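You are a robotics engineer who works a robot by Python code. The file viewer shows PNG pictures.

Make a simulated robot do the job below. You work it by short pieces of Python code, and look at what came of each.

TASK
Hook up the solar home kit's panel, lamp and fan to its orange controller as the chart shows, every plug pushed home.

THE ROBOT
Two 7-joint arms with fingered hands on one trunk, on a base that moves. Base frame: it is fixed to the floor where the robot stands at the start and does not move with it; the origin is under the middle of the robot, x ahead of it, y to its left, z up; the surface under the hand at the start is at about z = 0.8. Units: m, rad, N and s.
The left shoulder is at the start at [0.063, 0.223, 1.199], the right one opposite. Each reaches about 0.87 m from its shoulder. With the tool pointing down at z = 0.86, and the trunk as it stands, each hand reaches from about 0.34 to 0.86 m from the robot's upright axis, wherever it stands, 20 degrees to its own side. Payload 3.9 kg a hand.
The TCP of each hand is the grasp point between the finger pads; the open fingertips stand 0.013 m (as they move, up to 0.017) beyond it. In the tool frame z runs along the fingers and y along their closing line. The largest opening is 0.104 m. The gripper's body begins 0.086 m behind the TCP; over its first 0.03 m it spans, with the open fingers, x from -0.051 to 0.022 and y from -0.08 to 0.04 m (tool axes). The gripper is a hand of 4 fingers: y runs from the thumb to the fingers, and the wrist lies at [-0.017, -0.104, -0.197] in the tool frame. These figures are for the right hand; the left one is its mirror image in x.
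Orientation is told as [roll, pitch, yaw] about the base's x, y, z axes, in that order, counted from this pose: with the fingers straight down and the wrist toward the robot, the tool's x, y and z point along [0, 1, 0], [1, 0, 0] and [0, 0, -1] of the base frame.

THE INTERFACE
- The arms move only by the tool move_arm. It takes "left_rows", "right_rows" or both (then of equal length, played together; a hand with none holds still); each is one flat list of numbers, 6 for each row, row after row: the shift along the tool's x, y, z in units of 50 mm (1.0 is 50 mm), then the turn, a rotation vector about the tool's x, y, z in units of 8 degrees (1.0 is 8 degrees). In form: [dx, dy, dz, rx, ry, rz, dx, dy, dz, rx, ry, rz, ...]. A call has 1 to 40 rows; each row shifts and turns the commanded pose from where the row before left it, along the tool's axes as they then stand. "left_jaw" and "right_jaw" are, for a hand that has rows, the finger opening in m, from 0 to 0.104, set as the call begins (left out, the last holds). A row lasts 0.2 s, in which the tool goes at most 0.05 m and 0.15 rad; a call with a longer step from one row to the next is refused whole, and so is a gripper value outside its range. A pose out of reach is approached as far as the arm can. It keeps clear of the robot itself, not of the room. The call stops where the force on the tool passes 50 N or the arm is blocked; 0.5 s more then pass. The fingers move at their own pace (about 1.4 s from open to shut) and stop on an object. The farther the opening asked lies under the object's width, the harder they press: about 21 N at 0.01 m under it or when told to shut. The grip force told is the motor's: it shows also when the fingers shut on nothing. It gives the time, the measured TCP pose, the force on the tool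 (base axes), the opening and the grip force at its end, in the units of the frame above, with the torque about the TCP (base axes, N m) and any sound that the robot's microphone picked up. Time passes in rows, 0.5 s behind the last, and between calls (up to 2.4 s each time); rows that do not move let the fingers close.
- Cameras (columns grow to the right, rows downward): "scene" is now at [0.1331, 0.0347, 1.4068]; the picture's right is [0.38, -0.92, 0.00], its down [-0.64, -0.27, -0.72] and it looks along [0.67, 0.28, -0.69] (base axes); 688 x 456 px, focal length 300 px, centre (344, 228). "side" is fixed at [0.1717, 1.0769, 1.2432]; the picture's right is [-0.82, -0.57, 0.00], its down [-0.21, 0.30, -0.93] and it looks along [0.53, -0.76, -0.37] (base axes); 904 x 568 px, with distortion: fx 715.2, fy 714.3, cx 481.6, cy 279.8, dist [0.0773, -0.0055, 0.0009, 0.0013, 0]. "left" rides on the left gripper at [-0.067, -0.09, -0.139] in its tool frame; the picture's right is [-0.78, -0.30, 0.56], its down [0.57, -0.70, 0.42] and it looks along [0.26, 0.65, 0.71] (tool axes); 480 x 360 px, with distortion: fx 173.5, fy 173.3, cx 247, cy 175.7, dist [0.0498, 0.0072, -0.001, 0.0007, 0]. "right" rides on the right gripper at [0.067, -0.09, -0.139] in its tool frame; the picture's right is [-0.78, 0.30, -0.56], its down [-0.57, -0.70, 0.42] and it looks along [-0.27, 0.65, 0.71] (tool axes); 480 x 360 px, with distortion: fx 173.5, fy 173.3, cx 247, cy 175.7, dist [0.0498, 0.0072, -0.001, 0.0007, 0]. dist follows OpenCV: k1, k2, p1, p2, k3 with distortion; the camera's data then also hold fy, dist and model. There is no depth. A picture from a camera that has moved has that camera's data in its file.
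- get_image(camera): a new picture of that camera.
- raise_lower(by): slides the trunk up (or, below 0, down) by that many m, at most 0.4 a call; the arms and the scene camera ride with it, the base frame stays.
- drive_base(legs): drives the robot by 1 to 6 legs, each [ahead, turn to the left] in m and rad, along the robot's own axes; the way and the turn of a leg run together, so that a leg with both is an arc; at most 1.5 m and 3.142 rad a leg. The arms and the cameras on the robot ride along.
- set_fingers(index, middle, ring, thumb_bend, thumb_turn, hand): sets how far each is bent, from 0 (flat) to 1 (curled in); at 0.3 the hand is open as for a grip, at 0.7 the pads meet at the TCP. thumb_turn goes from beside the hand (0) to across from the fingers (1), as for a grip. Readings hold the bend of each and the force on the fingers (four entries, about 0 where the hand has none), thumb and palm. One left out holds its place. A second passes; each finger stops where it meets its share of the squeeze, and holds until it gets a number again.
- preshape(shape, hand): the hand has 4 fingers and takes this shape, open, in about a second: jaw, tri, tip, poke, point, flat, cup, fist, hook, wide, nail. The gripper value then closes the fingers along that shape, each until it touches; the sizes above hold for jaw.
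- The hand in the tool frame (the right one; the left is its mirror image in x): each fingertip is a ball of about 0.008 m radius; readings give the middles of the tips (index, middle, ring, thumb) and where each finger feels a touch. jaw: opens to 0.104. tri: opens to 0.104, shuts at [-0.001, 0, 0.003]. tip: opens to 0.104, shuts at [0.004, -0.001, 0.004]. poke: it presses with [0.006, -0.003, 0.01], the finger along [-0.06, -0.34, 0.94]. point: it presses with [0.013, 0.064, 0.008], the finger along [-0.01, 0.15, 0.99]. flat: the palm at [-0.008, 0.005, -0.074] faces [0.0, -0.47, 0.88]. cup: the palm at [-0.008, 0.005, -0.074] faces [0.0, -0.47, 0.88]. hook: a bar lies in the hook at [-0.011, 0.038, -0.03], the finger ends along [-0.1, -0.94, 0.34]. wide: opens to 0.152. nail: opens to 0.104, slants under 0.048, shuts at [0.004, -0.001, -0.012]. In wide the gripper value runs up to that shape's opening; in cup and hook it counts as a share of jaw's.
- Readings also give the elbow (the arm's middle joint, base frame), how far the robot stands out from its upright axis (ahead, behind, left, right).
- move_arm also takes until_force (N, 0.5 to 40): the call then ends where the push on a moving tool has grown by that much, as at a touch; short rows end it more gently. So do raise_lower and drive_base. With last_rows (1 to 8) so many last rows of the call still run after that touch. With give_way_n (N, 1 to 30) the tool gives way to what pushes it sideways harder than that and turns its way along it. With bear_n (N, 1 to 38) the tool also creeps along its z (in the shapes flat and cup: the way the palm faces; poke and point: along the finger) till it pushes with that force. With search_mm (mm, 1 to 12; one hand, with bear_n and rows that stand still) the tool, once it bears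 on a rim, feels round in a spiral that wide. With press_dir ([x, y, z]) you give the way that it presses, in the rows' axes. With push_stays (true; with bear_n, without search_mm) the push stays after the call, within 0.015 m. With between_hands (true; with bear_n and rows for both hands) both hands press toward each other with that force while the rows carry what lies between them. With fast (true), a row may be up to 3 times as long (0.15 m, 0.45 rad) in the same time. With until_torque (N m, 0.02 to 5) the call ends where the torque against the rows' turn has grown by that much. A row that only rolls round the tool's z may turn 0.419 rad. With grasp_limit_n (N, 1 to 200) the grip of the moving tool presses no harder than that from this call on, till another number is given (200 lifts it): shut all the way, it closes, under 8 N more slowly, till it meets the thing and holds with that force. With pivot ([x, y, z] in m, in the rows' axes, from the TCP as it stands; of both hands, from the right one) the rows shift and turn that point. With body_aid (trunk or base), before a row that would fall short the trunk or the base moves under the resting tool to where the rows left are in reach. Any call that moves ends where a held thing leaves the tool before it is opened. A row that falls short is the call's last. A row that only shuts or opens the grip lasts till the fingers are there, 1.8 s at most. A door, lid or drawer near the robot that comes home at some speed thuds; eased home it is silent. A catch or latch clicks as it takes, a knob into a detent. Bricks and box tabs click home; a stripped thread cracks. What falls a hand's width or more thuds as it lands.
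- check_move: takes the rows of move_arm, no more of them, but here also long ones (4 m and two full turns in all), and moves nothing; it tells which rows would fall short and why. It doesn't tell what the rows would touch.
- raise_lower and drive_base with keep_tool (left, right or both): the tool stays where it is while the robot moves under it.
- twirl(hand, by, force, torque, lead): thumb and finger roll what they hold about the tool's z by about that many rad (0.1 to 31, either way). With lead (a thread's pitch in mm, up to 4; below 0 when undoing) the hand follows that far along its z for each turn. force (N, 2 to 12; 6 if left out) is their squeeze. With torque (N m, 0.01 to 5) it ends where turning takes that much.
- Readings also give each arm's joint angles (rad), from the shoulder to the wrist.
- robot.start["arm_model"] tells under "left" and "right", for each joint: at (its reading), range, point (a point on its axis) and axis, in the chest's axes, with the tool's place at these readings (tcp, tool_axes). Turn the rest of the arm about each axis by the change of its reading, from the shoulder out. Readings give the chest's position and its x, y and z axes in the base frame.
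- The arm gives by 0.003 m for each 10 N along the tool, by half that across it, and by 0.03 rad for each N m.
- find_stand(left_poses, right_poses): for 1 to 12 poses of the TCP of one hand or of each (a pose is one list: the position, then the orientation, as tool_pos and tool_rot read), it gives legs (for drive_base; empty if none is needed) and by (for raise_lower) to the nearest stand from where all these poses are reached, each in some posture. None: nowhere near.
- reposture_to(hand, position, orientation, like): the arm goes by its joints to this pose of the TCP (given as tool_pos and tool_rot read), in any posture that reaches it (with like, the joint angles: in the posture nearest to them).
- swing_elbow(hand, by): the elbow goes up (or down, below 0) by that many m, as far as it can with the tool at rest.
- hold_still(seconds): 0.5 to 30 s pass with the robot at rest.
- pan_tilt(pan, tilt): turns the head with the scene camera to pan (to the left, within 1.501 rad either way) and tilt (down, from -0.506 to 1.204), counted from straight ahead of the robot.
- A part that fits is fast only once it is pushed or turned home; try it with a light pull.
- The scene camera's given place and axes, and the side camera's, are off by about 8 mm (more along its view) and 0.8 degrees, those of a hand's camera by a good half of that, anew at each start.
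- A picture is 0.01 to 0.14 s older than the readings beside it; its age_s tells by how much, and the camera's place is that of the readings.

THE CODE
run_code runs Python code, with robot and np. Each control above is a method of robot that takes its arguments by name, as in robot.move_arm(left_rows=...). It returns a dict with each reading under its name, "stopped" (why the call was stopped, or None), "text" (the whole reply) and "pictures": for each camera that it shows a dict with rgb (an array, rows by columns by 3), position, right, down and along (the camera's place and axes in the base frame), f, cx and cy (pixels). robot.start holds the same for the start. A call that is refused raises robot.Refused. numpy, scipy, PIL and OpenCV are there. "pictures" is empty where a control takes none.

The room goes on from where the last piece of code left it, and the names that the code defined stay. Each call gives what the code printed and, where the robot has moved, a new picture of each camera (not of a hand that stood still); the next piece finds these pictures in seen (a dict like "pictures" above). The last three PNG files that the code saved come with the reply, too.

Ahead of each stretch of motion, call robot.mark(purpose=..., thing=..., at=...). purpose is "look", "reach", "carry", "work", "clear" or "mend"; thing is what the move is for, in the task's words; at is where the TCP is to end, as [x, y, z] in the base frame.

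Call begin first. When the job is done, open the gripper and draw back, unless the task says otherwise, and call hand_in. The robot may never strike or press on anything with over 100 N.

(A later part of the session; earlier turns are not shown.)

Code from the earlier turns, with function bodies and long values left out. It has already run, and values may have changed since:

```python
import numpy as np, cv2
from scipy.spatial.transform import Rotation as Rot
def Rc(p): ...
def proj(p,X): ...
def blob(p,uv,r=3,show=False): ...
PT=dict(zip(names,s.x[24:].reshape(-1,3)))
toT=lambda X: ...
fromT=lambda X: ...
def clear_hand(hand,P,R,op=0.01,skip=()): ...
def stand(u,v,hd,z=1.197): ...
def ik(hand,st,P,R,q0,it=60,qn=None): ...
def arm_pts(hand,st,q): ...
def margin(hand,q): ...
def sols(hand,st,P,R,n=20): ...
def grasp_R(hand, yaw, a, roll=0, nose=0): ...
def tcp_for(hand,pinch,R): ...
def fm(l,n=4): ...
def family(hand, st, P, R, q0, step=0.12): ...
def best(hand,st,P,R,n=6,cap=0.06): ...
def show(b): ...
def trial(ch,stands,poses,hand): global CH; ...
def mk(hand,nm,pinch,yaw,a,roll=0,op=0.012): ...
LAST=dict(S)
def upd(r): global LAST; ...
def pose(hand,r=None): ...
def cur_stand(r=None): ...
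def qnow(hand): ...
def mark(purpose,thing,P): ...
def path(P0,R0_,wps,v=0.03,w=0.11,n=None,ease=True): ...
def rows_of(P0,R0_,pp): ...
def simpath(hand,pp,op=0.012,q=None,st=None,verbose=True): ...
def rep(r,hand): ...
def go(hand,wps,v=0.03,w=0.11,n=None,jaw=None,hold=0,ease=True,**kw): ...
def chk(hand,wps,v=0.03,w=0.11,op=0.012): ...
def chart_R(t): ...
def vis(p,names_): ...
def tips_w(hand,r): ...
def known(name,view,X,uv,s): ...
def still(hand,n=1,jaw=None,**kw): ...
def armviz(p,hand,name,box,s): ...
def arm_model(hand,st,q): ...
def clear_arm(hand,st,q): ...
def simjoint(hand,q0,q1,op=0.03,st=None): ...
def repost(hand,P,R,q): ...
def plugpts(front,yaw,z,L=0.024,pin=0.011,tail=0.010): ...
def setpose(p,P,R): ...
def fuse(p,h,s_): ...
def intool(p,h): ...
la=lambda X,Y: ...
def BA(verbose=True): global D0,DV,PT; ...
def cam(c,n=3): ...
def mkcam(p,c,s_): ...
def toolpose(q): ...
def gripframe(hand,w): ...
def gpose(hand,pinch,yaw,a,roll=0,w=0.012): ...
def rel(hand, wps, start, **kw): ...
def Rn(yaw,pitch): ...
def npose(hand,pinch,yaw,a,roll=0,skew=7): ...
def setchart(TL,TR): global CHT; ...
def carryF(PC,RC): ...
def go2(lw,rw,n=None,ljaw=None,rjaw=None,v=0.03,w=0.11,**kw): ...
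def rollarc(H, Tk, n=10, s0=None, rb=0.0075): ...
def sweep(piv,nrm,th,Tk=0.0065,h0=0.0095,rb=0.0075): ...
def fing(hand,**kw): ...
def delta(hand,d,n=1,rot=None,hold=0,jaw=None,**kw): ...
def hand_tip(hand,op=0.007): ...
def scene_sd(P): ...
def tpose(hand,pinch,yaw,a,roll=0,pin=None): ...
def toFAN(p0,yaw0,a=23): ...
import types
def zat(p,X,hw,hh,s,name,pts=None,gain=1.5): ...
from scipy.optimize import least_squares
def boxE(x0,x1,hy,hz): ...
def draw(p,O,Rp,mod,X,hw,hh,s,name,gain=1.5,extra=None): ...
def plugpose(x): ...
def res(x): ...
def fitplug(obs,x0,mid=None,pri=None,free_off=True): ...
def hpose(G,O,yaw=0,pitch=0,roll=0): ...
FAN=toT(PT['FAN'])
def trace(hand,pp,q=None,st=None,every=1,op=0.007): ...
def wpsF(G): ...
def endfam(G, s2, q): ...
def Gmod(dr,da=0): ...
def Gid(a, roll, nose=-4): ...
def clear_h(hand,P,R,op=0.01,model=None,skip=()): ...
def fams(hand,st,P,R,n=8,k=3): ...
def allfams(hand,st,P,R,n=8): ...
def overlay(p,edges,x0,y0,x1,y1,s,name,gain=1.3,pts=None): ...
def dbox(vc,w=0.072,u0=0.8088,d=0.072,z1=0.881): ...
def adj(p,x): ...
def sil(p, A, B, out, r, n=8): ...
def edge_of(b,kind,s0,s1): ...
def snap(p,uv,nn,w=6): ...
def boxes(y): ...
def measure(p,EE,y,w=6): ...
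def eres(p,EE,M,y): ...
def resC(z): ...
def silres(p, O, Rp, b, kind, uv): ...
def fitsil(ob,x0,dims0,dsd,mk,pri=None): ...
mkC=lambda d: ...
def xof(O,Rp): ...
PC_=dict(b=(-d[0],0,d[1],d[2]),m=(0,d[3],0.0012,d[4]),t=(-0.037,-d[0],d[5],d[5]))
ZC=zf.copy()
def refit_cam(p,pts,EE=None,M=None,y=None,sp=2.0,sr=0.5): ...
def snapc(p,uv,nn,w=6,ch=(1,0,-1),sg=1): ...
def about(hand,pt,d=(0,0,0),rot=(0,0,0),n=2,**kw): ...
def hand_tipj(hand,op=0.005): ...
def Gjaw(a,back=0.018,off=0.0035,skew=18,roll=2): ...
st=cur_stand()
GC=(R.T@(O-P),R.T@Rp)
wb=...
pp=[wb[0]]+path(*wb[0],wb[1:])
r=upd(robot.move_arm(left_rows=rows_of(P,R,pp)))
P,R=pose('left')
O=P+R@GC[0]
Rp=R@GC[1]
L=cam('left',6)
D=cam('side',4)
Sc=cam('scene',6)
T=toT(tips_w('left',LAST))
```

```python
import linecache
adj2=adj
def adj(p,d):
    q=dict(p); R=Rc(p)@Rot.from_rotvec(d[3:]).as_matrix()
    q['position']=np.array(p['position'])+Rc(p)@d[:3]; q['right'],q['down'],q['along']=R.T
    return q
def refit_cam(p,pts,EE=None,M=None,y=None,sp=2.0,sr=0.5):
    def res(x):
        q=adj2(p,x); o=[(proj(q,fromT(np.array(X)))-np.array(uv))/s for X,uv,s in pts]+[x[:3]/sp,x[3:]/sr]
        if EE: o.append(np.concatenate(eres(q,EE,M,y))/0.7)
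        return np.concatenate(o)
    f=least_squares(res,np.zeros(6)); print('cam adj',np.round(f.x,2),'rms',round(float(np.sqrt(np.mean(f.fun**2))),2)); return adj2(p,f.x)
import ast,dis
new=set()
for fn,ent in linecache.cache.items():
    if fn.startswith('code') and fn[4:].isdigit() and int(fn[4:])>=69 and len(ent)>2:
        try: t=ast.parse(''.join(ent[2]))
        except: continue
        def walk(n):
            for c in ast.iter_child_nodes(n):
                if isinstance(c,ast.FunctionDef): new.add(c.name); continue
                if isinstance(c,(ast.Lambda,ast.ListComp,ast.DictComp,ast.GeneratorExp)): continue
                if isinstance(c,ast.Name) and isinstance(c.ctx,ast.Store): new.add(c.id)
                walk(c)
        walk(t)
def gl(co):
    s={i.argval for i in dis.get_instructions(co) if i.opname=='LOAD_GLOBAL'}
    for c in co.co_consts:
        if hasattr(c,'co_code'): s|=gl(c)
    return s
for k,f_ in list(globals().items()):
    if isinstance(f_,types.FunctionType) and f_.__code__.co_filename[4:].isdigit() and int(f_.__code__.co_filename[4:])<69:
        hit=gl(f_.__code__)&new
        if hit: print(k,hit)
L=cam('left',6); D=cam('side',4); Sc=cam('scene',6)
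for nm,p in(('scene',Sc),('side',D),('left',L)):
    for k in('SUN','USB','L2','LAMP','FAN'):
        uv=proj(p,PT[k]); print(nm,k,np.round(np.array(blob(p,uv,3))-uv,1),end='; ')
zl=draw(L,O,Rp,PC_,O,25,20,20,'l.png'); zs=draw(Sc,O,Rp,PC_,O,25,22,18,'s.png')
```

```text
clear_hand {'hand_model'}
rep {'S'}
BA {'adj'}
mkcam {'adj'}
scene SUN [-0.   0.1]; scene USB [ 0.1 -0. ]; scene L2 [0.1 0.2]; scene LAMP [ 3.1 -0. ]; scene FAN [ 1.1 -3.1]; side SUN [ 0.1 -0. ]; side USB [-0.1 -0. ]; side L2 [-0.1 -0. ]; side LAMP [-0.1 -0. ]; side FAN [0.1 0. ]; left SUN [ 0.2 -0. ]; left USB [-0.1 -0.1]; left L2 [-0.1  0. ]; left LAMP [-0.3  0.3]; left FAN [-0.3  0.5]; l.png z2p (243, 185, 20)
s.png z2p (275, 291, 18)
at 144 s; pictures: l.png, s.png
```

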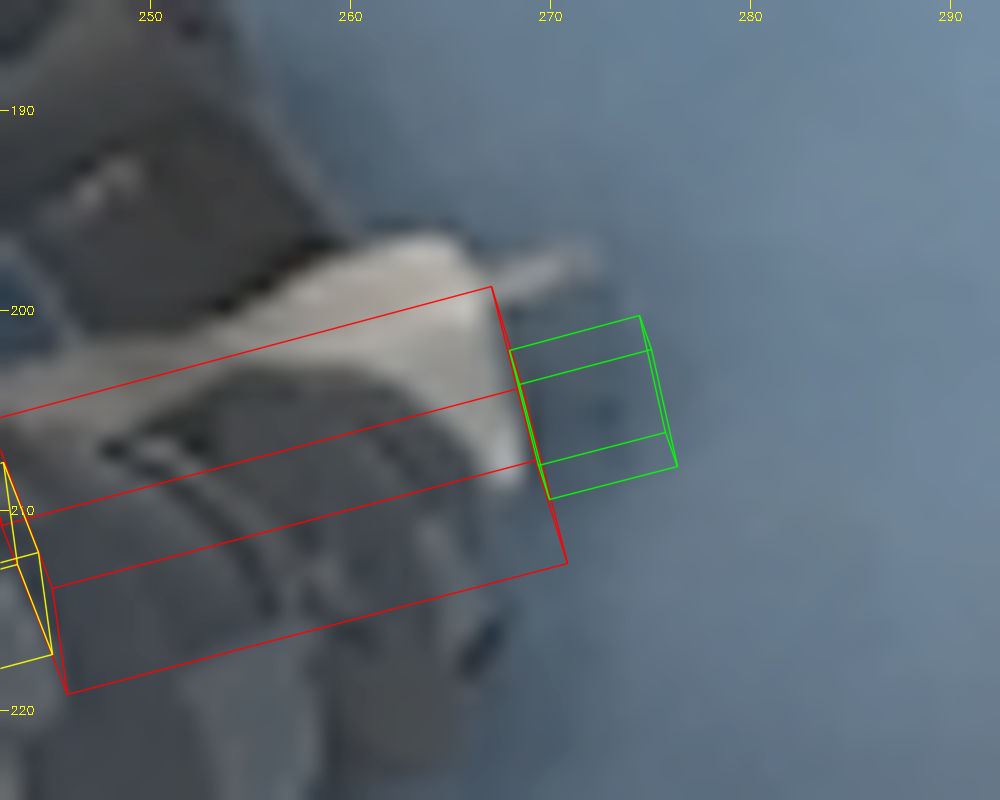

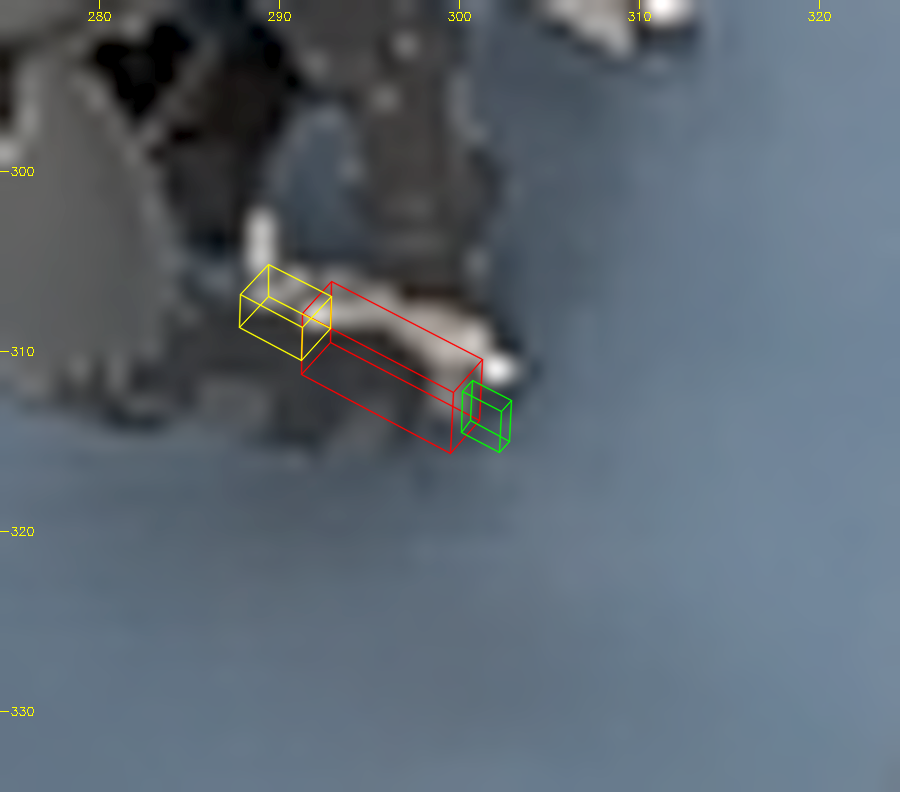

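```python
r=delta('left',[0.001,0,-0.0005],n=2,jaw=0.02)
print(r['left_shape'],r['left_fingertips'])
L=cam('left',6); D=cam('side',4); Sc=cam('scene',6)
zl=zat(L,O+[0,0.01,0],25,20,20,'l.png'); zs=zat(Sc,O+[0,0.01,0],25,22,18,'s.png'); zd=zat(D,O+[0,0.01,0],45,35,11,'d.png')
```

```text
t 146.0 stopped None left P [0.6516 0.2757 0.8138] F [0.7 0.3 0.8] M [-0.01  0.01 -0.02] open 0.0207 grip 0.1 q [-0.068, 1.199, -0.782, 1.785, 0.291, -0.168, 1.286] elbow [0.263 0.455 1.176] ff [0.1, 0.1, 0.1, 0.0, 0.3, 0.0]
   ["left joints allow a turn about the tool's z of: [6.283, -2.618]"]
tip [[-0.0082, 0.0174, 0.0034], [0.0115, -0.0036, -0.0456], [0.0297, -0.0062, -0.0543], [-0.0014, -0.0181, 0.0033]]
l.png z2p (233, 191, 20)
s.png z2p (272, 289, 18)
d.png z2p (481, 350, 11)
at 146 s; pictures: scene, left, side, l.png, s.png, d.png
```

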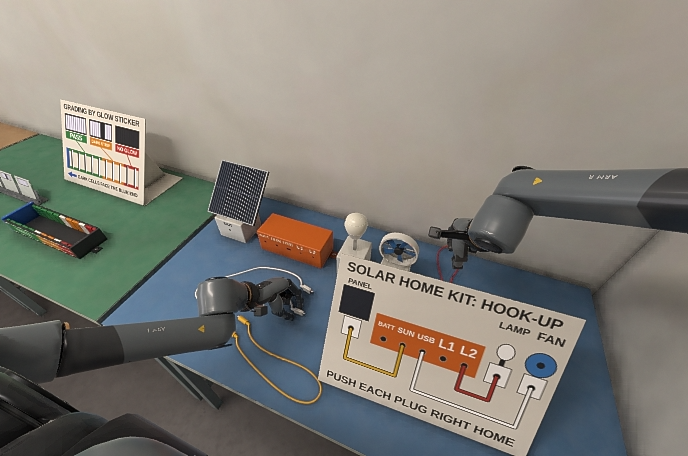

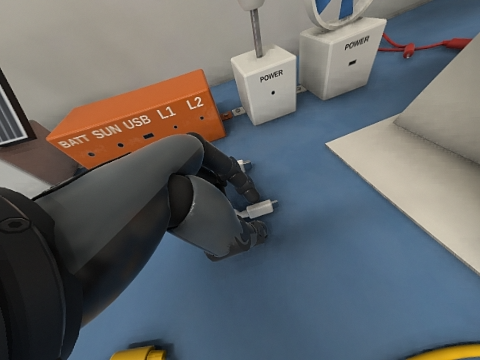

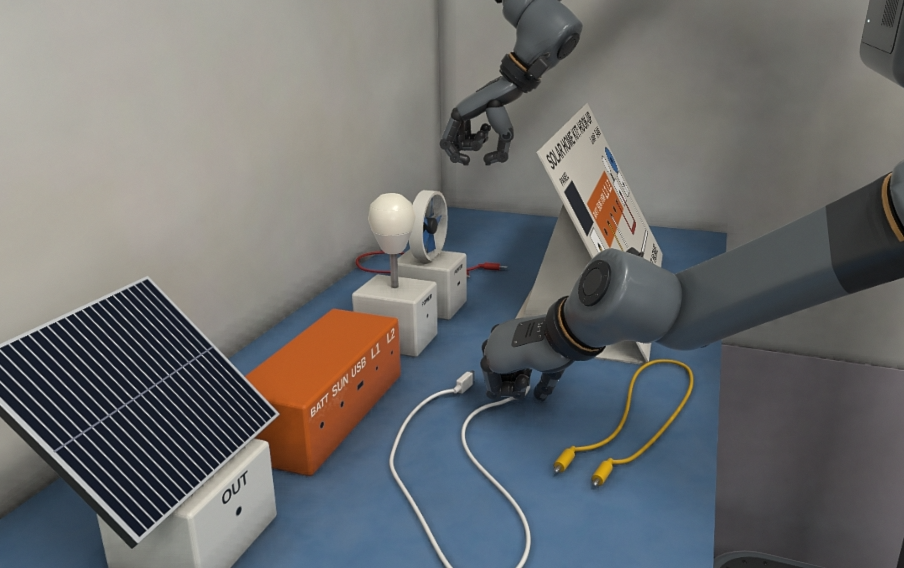

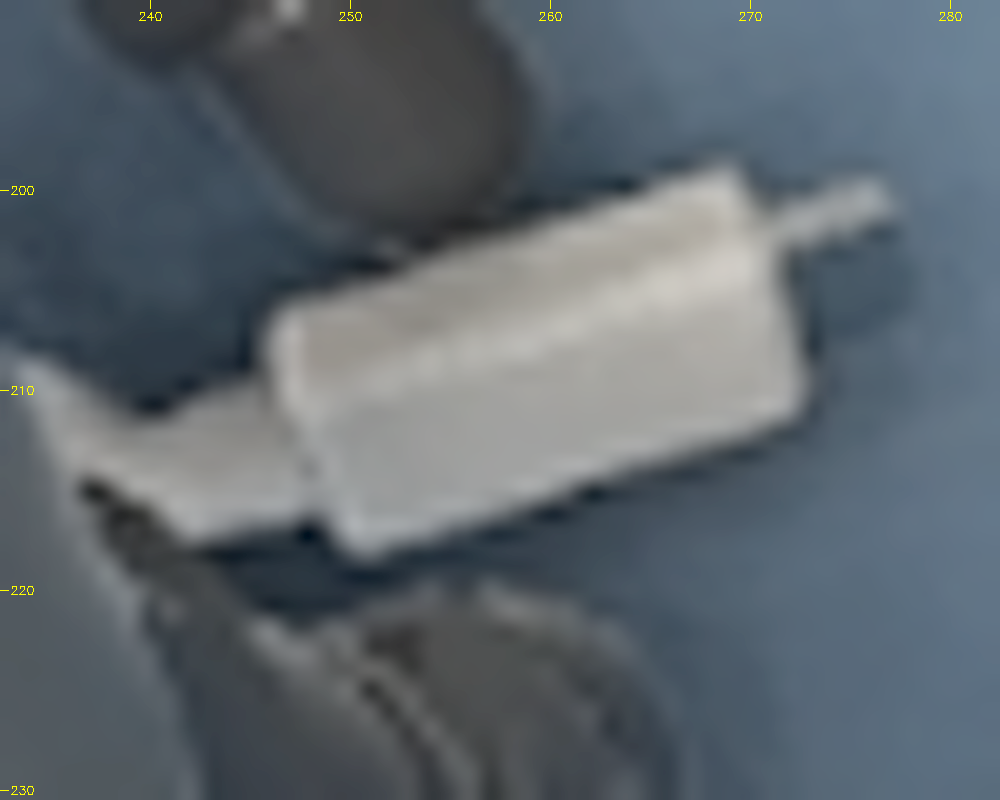

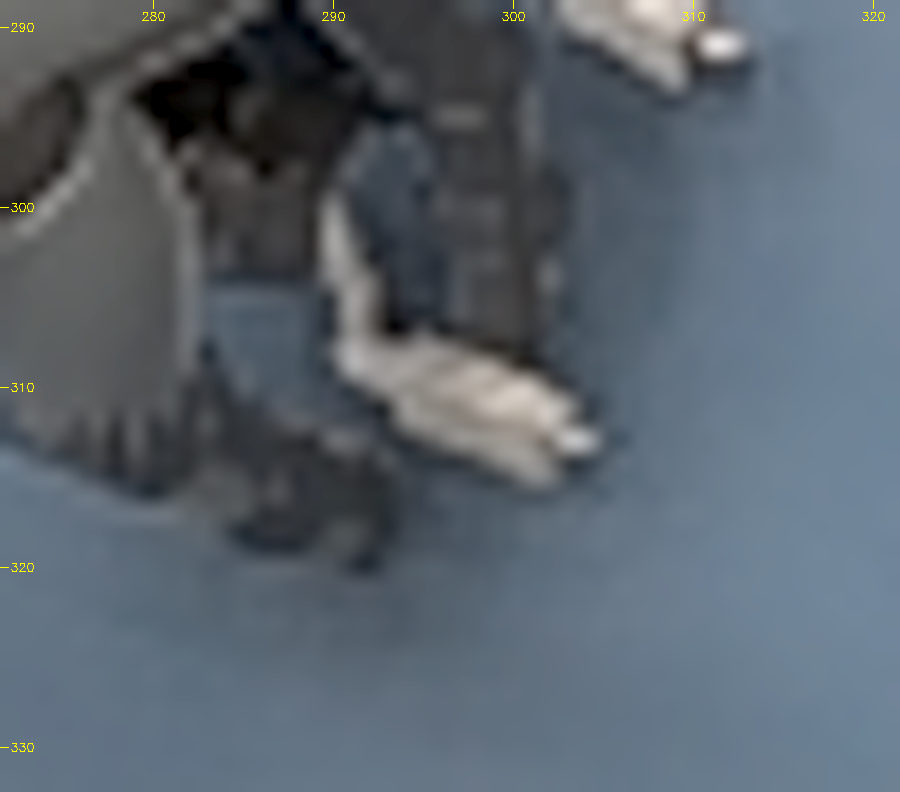

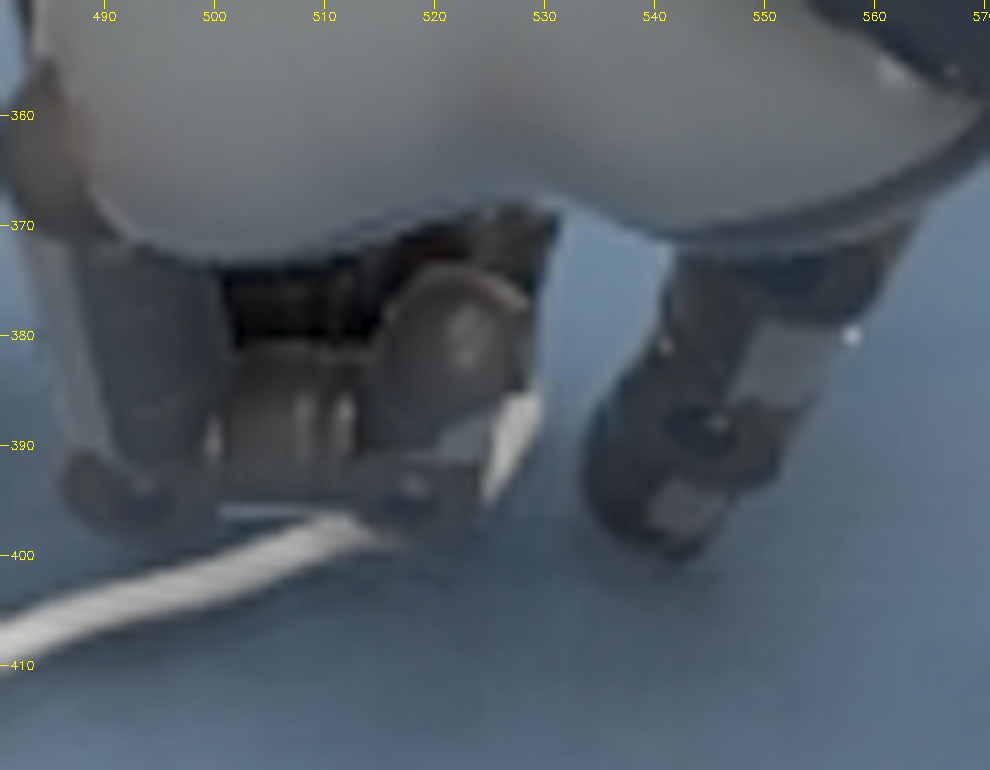

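```python
ob=[(L,'b','*++',zl(*u),1) for u in[(320,292),(500,232),(690,168)]]+[(L,'b','*--',zl(*u),1) for u in[(400,552),(600,482),(780,422)]]+[(L,'b','+*+',zl(755,200),1),(L,'b','+-*',zl(797,320),1),(L,'b','-*+',zl(268,350),1),(L,'b','--*',zl(322,510),0.6),(L,'m','+*+',zl(893,198),0.7),(L,'m','*++',zl(830,192),0.7)]\
 +[(Sc,'b','*++',zs(*u),1) for u in[(440,338),(550,385)]]+[(Sc,'b','*--',zs(*u),1) for u in[(420,437),(530,484)]]+[(Sc,'m','+*+',zs(597,442),0.5)]
zf=fitsil(ob,np.array([652,252,807.5,-95,0,0]),ZC[6:],np.array([0.5,0.2,0.3,0.3,0.2,0.2]),mkC,pri=lambda x:[(x[2]-807.2)/3,x[4]/5,x[5]/15])
O,Rp=plugpose(zf); draw(L,O,Rp,PC_,O+[0,0.01,0],25,20,20,'l.png')
def jawpose(hand,pinch,yaw,a,skew=18):
    # hand pose whose tip line is level and across the plug, leaning a about that line
    G=Gjaw(a,back=0,off=0,skew=skew,roll=0); G=(np.array([-0.0044,0,0.0035]),G[1]); return hpose(G,pinch,yaw,0,0)
pin=O-Rp[:,0]*0.0195; pin[2]=0.8118
Pg,Rg=jawpose('left',pin,zf[3],10); P,R=pose('left'); print(P,Pg,np.degrees(Rot.from_matrix(Rg@R.T).as_rotvec()))
for tp in([-0.0082,0.0174,0.0034],[-0.0014,-0.0181,0.0033]): print(Rp.T@(Pg+Rg@tp-O),(Pg+Rg@tp)[2])
simpath('left',path(P,R,[(Pg+[0,0,0.002],Rg)]),0.02)
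Pl,Rl=jawpose('left',pin,zf[3],36); simpath('left',path(P,R,[(Pg+[0,0,0.002],Rg),(Pl,Rl)]),0.02)
```

```text
[656.5 250.8 807.9 -91.7  -0.2  -7.6  26.    3.8   6.8   6.6   4.3   3.5] 
sd [0.5 0.2 0.8 1.2 1.4 3.3 0.3 0.2 0.2 0.3 0.2 0.2] 
res [ 0.2  0.1  0.1  0.1 -0.   0.  -0.   0.1 -0.   0.   0.   0.   0.  -0.   0.3  0.3 -0.4 -0.   0.3  0.4 -0.   0.   0.   0.2 -0.  -0.5]
l.png z2p (237, 187, 20)
[0.6516 0.2757 0.8138] [0.6558 0.275  0.8145] [13.1858  7.2117 14.4302]
[-0.0213  0.0171  0.0059] 0.8115923597125912
[-0.0168 -0.0186  0.0021] 0.8124727641646016
left rows 6 fail 0 arm (0.1138, 'hous/chart', 5) hand (0.003486931282355896, 'thumb', 'table', 0) margin 0.60 q [-0.06  1.08 -0.72  1.91  0.15 -0.74  1.41] elbow [0.266 0.441 1.15 ]
left rows 10 fail 0 arm (0.1144, 'hous/table', 0) hand (0.0012083435396644873, 'index', 'table', 9) margin 0.61 q [ 0.04  1.25 -0.87  1.79  0.75 -0.2   1.27] elbow [0.286 0.462 1.193]
at 146 s; pictures: l.png
```

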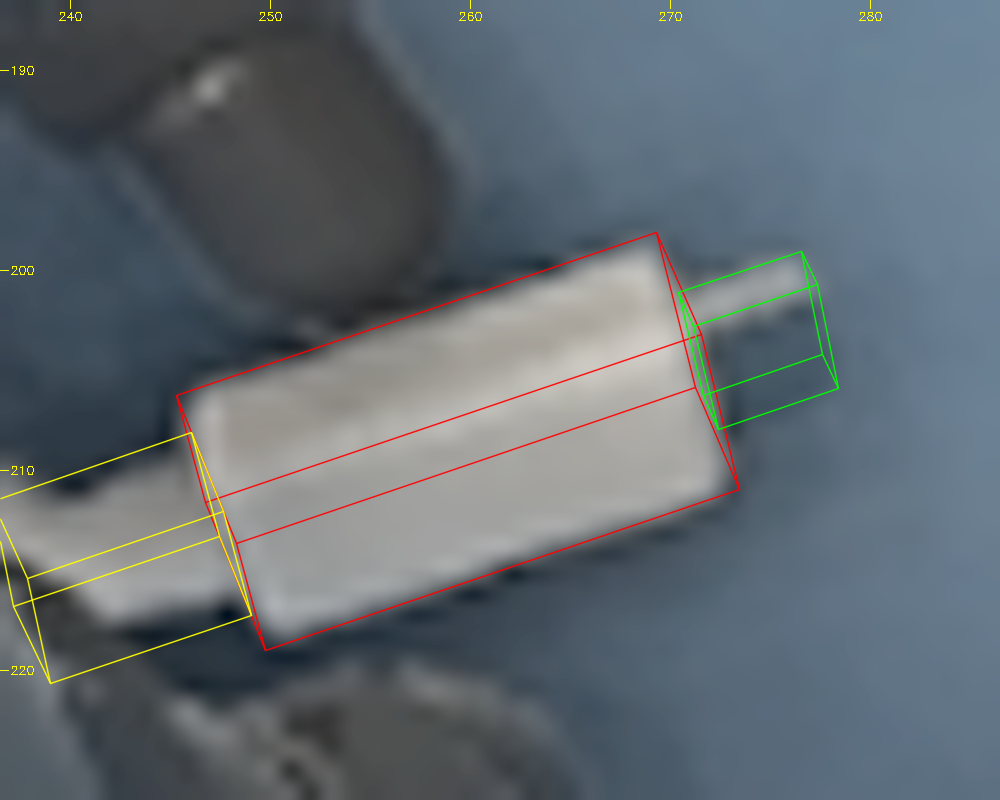

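```python
pin=O-Rp[:,0]*0.0187; pin[2]=0.8118; yawC=zf[3]
Pg,Rg=jawpose('left',pin,yawC,10)
mark('reach','white lead, small plug',Pg)
r=go('left',[(Pg+[0,0,0.0025],Rg)],n=4)
r=delta('left',[0,0,-0.006],n=4,until_force=1.5)
if r['stopped'] and 'force' in r['stopped']:
    r=delta('left',[0,0,0.0003],n=1,hold=2,jaw=0.0,grasp_limit_n=6)
    print(r['left_fingertips'])
L=cam('left',6); zl=draw(L,O,Rp,PC_,O+[0,0.01,0],25,20,20,'l.png')
```

```text
t 147.3 stopped None left P [0.6555 0.2741 0.819 ] F [ 0.6 -0.3  0.5] M [0.01 0.02 0.04] open 0.0208 grip 0.0 q [-0.04, 1.096, -0.752, 1.906, 0.148, -0.73, 1.44] elbow [0.267 0.444 1.155] ff [0.0, 0.0, 0.0, 0.0, 0.1, 0.0]
   ["left joints allow a turn about the tool's z of: [6.109, -2.094]"]
t 148.8 stopped stopped in row 4 (left hand): the force on the tool changed by as much as was asked; the commanded pose now lies on the row's line, as far along as the tool got left P [0.6568 0.2746 0.8137] F [1.4 0.  1.5] M [-0.01 -0.05  0.05] open 0.0209 grip 0.1 q [-0.042, 1.086, -0.754, 1.89, 0.14, -0.721, 1.436] elbow [0.267 0.442 1.151] ff [0.9, 0.0, 0.0, 0.0, 0.0, 0.0]
   ['left_touch: [[-0.0039, 0.0181, 0.0133], -, -, -]', "left joints allow a turn about the tool's z of: [6.109, -2.094]"]
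t 150.7 stopped None left P [0.6563 0.2744 0.8139] F [ 0.5  0.4 -0.3] M [-0.02 -0.   -0.01] open 0.0021 grip 5.8 q [-0.042, 1.087, -0.754, 1.894, 0.14, -0.723, 1.438] elbow [0.268 0.444 1.153] ff [5.9, 0.1, 0.0, 0.1, 5.9, 0.1]
   ['left_mean force: [0.07, 0.16, -0.01]', 'left_touch: [[-0.0054, 0.0034, 0.0029], -, -, [-0.0031, -0.0037, 0.0032]]', 'right_mean force: [0.0, 0.29, -0.26]', "left joints allow a turn about the tool's z of: [6.109, -2.094]"]
[[-0.0067, 0.0076, 0.0037], [0.0114, -0.0026, -0.0543], [0.0299, -0.0066, -0.0617], [0.0008, -0.0098, 0.0027]]
l.png z2p (239, 191, 20)
at 151 s; pictures: scene, left, side, l.png
```

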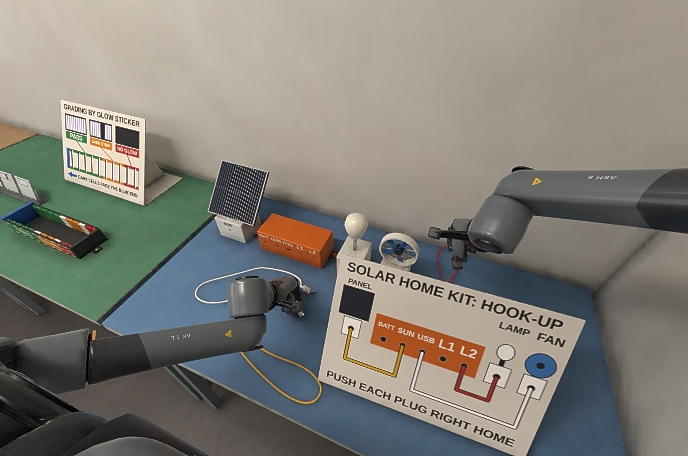

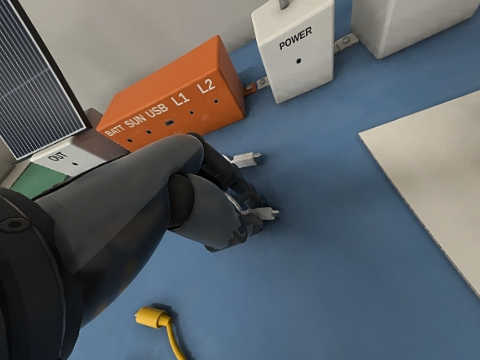

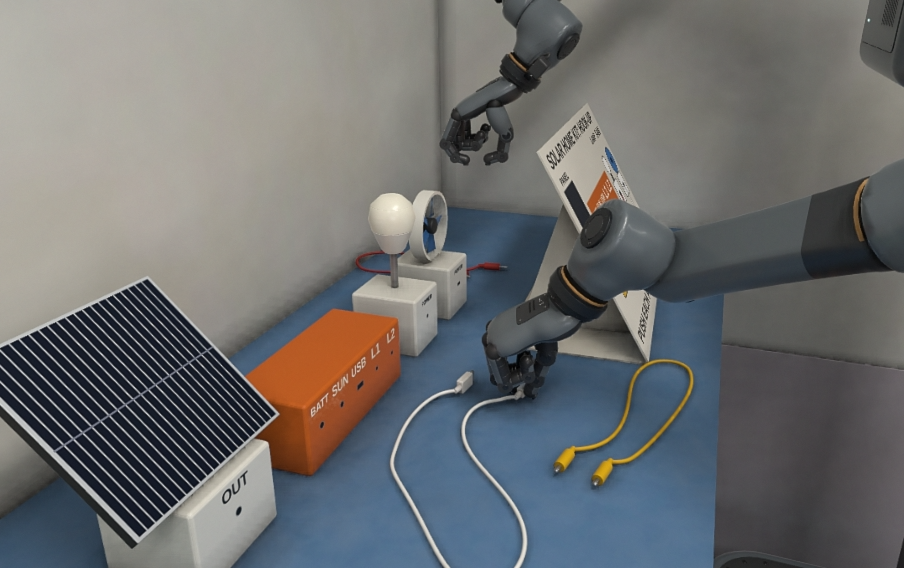

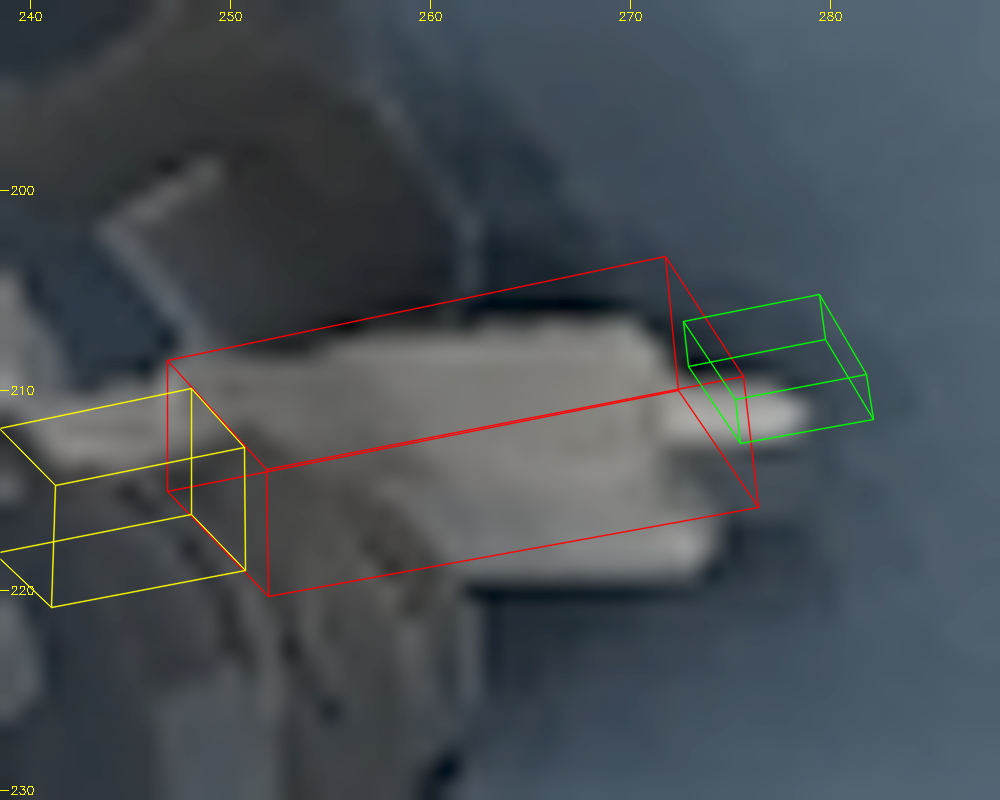

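```python
D=cam('side',4); Sc=cam('scene',6); P,R=pose('left')
ob=[(L,'b','*++',zl(*u),1) for u in[(340,342),(480,322),(620,315)]]+[(L,'b','*--',zl(*u),1) for u in[(480,585),(690,582)]]+[(L,'b','+*+',zl(660,350),1),(L,'b','+-*',zl(722,540),0.6),(L,'m','+*+',zl(810,410),0.7),(L,'m','*++',zl(740,378),0.7),(L,'m','*-+',zl(740,445),0.5)]
mid=P+R@((np.array(LAST['left_fingertips'][0])+LAST['left_fingertips'][3])/2)
zf=fitsil(ob,zf[:6],ZC[6:],np.full(6,0.1),mkC,pri=lambda x:[(x[2]-807.8)/2,x[4]/5,x[5]/15,plugpose(x)[1][:,1]@(mid-plugpose(x)[0])/0.004])
O,Rp=plugpose(zf); GC=(R.T@(O-P),R.T@Rp); print('pinch in plug',Rp.T@(mid-O),'plug in tool',*GC); print('skew',np.degrees(np.arcsin(-GC[1][0,1])))
draw(L,O,Rp,PC_,O+[0,0.01,0],25,20,20,'l.png'); draw(D,O,Rp,PC_,O,45,35,11,'d.png');
for skew in(26,30):
  for a in(20,25,30,35):
    G=Gjaw(a,skew=skew,back=0.017)
    Pq,Rq=hpose(G,FAN+[-0.010,0,0],0,0,-90); Ph,Rh=hpose(G,FAN,0,0,-90)
    q,ok=ik('left',st,Pq,Rq,[0.45,0.7,-0.75,1.4,1.6,-0.8,2.1])
    print(skew,a,ok,np.round(q,1),clear_arm('left',st,q),fm(clear_h('left',Ph,Rh,0.002,hand_tipj),8),np.round(Ph+Rh@[-0.067,-0.09,-0.139],3))
```

```text
[653.5 252.3 808.2 -99.5  -0.2 -11.7  26.1   3.7   6.5   6.7   4.3   3.5] 
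sd [0.3 0.3 0.6 1.2 1.4 2.2 0.1 0.1 0.1 0.1 0.1 0.1] 
res [-0.1  0.5  0.3  0.1  0.4 -0.2  0.1  0.1  0.1  0.4 -0.   0.4  0.2  0.  -0.   0.   0.2 -0.  -0.8 -0.3]
pinch in plug [-0.0186 -0.0011  0.0029] plug in tool [-0.0191 -0.0085  0.0096] [[-0.8859 -0.3854 -0.2582]
 [-0.4269  0.895   0.1291]
 [ 0.1813  0.2246 -0.9574]]
skew 22.66550490396219
l.png z2p (238, 195, 20)
d.png z2p (482, 348, 11)
26 20 True [ 0.5  0.6 -0.7  1.1  1.9 -1.1  2.1] (0.0541, 'hous/lamp') thumb/fan 8 index/fan 9 index/table 10 cam/lamp 13 palm/table 13 curl/table 16 thumb/lamp 17 curl/foot 20 [0.834 0.235 0.904]
26 25 True [ 0.5  0.6 -0.7  1.3  1.8 -1.   2.2] (0.0505, 'hous/chart') thumb/fan 8 index/fan 9 index/table 10 palm/table 13 cam/lamp 14 curl/table 16 curl/foot 16 palm/foot 22 [0.82  0.238 0.904]
26 30 True [ 0.4  0.7 -0.7  1.3  1.8 -0.9  2.3] (0.0347, 'hous/chart') thumb/fan 8 index/fan 9 index/table 10 curl/foot 13 palm/table 13 cam/lamp 15 curl/table 16 palm/foot 20 [0.805 0.24  0.904]
26 35 True [ 0.4  0.7 -0.7  1.4  1.7 -0.8  2.5] (0.0184, 'hous/chart') thumb/fan 8 index/fan 9 index/table 10 curl/foot 12 palm/table 13 curl/table 16 palm/foot 17 curl/chart 17 [0.79  0.24  0.904]
30 20 True [ 0.6  0.6 -0.7  1.1  1.9 -1.1  2.2] (0.0468, 'hous/lamp') cam/lamp 7 thumb/fan 8 index/fan 10 index/table 11 palm/table 14 thumb/lamp 15 curl/table 18 cam/ctl 19 [0.837 0.236 0.897]
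30 25 True [ 0.5  0.6 -0.7  1.2  1.9 -1.   2.3] (0.0575, 'fore/chart') thumb/fan 8 cam/lamp 9 index/fan 10 index/table 11 palm/table 14 cam/ctl 17 curl/foot 17 curl/table 18 [0.823 0.24  0.897]
30 30 True [ 0.4  0.7 -0.7  1.3  1.8 -0.9  2.4] (0.0441, 'hous/chart') thumb/fan 8 index/fan 10 index/table 11 cam/lamp 11 palm/table 14 curl/foot 15 cam/ctl 16 curl/table 18 [0.808 0.242 0.897]
30 35 True [ 0.4  0.7 -0.7  1.4  1.8 -0.8  2.5] (0.028, 'hous/chart') thumb/fan 8 index/fan 10 index/table 11 curl/foot 13 palm/table 14 cam/lamp 16 palm/foot 16 curl/table 18 [0.793 0.242 0.897]
at 151 s; pictures: l.png, d.png
```

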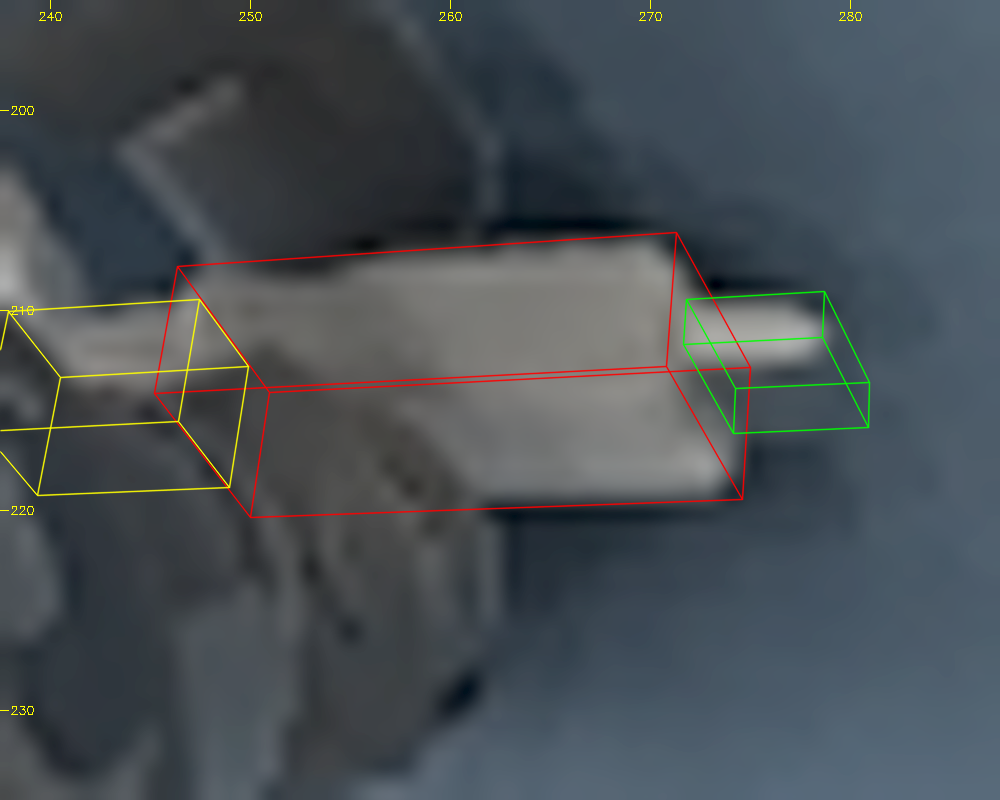

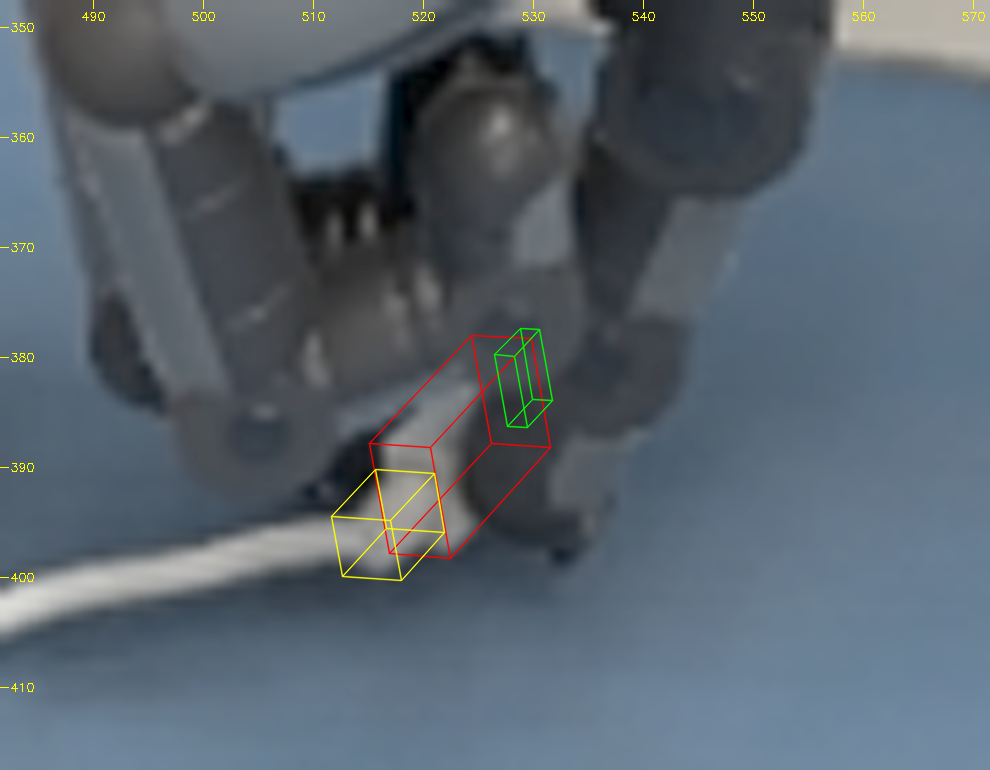

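```python
ax=np.array([-np.sin(np.radians(zf[3])),np.cos(np.radians(zf[3])),0]); print(ax,mid)
mark('carry','white lead, small plug',hpose(Gjaw(25,skew=24),FAN+[-0.012,0,0],0,0,-90)[0])
Rm=Rot.from_rotvec(-ax*np.radians(28)).as_matrix(); Pl=mid+Rm@(P-mid)+[0,0,0.0008]; Rl=Rm@R; print(Rl[:,2]); pp=path(P,R,[(Pl,Rl)],w=0.1); simpath('left',pp,0.004)
r=go('left',[(Pl,Rl)],w=0.1,until_force=8)
if r['stopped'] is None:
    r=still('left',2,jaw=0.0,grasp_limit_n=20)
print(r['left_fingertips'])
L=cam('left',6); D=cam('side',4); Sc=cam('scene',6); PICS=[(L,D,Sc)]
zl=zat(L,O+[0,0.01,0],25,20,20,'l.png'); zs=zat(Sc,O+[0,0.01,0],25,22,18,'s.png'); zd=zat(D,O+[0,0.01,0],45,35,11,'d.png')
```

```text
[ 0.9864 -0.1646  0.    ] [0.6561 0.2707 0.8113]
[-0.077  -0.6143 -0.7853]
left rows 7 fail 0 arm (0.1179, 'hous/chart', 0) hand (0.0018561096410119118, 'index', 'table', 0) margin 0.62 q [ 0.21  1.31 -1.04  1.78  1.03 -0.19  1.14] elbow [0.313 0.467 1.214]
t 152.5 stopped None left P [0.6562 0.2748 0.8123] F [1.2 0.5 0.3] M [-0.   -0.01  0.05] open 0.002 grip 6.1 q [0.187, 1.306, -1.004, 1.787, 0.998, -0.201, 1.145] elbow [0.309 0.467 1.21 ] ff [6.1, 0.1, 0.0, 0.0, 6.0, 0.1]
   ['left_touch: [[-0.0051, 0.0031, 0.004], -, -, [-0.0024, -0.0043, 0.003]]', "left joints allow a turn about the tool's z of: [0.0, -2.967]"]
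t 153.7 stopped None left P [0.6557 0.2749 0.8123] F [-0.7 -0.3  0.9] M [0.03 0.   0.  ] open 0.0018 grip 19.8 q [0.187, 1.306, -1.002, 1.787, 0.995, -0.204, 1.147] elbow [0.309 0.467 1.21 ] ff [18.0, 0.1, 0.0, 0.1, 18.1, 0.1]
   ['left_mean force: [-0.24, -0.31, 0.31]', 'left_touch: [[-0.0047, 0.0024, 0.0033], -, -, [0.0003, -0.004, 0.0033]]', 'right_mean force: [0.01, 0.1, -0.1]', "left joints allow a turn about the tool's z of: [0.0, -2.967]"]
[[-0.0073, 0.0059, 0.0039], [0.0115, -0.0021, -0.0567], [0.0303, -0.0051, -0.0639], [0.0028, -0.0087, 0.0027]]
l.png z2p (237, 195, 20)
s.png z2p (273, 290, 18)
d.png z2p (480, 352, 11)
at 154 s; pictures: scene, left, side, l.png, s.png, d.png
```

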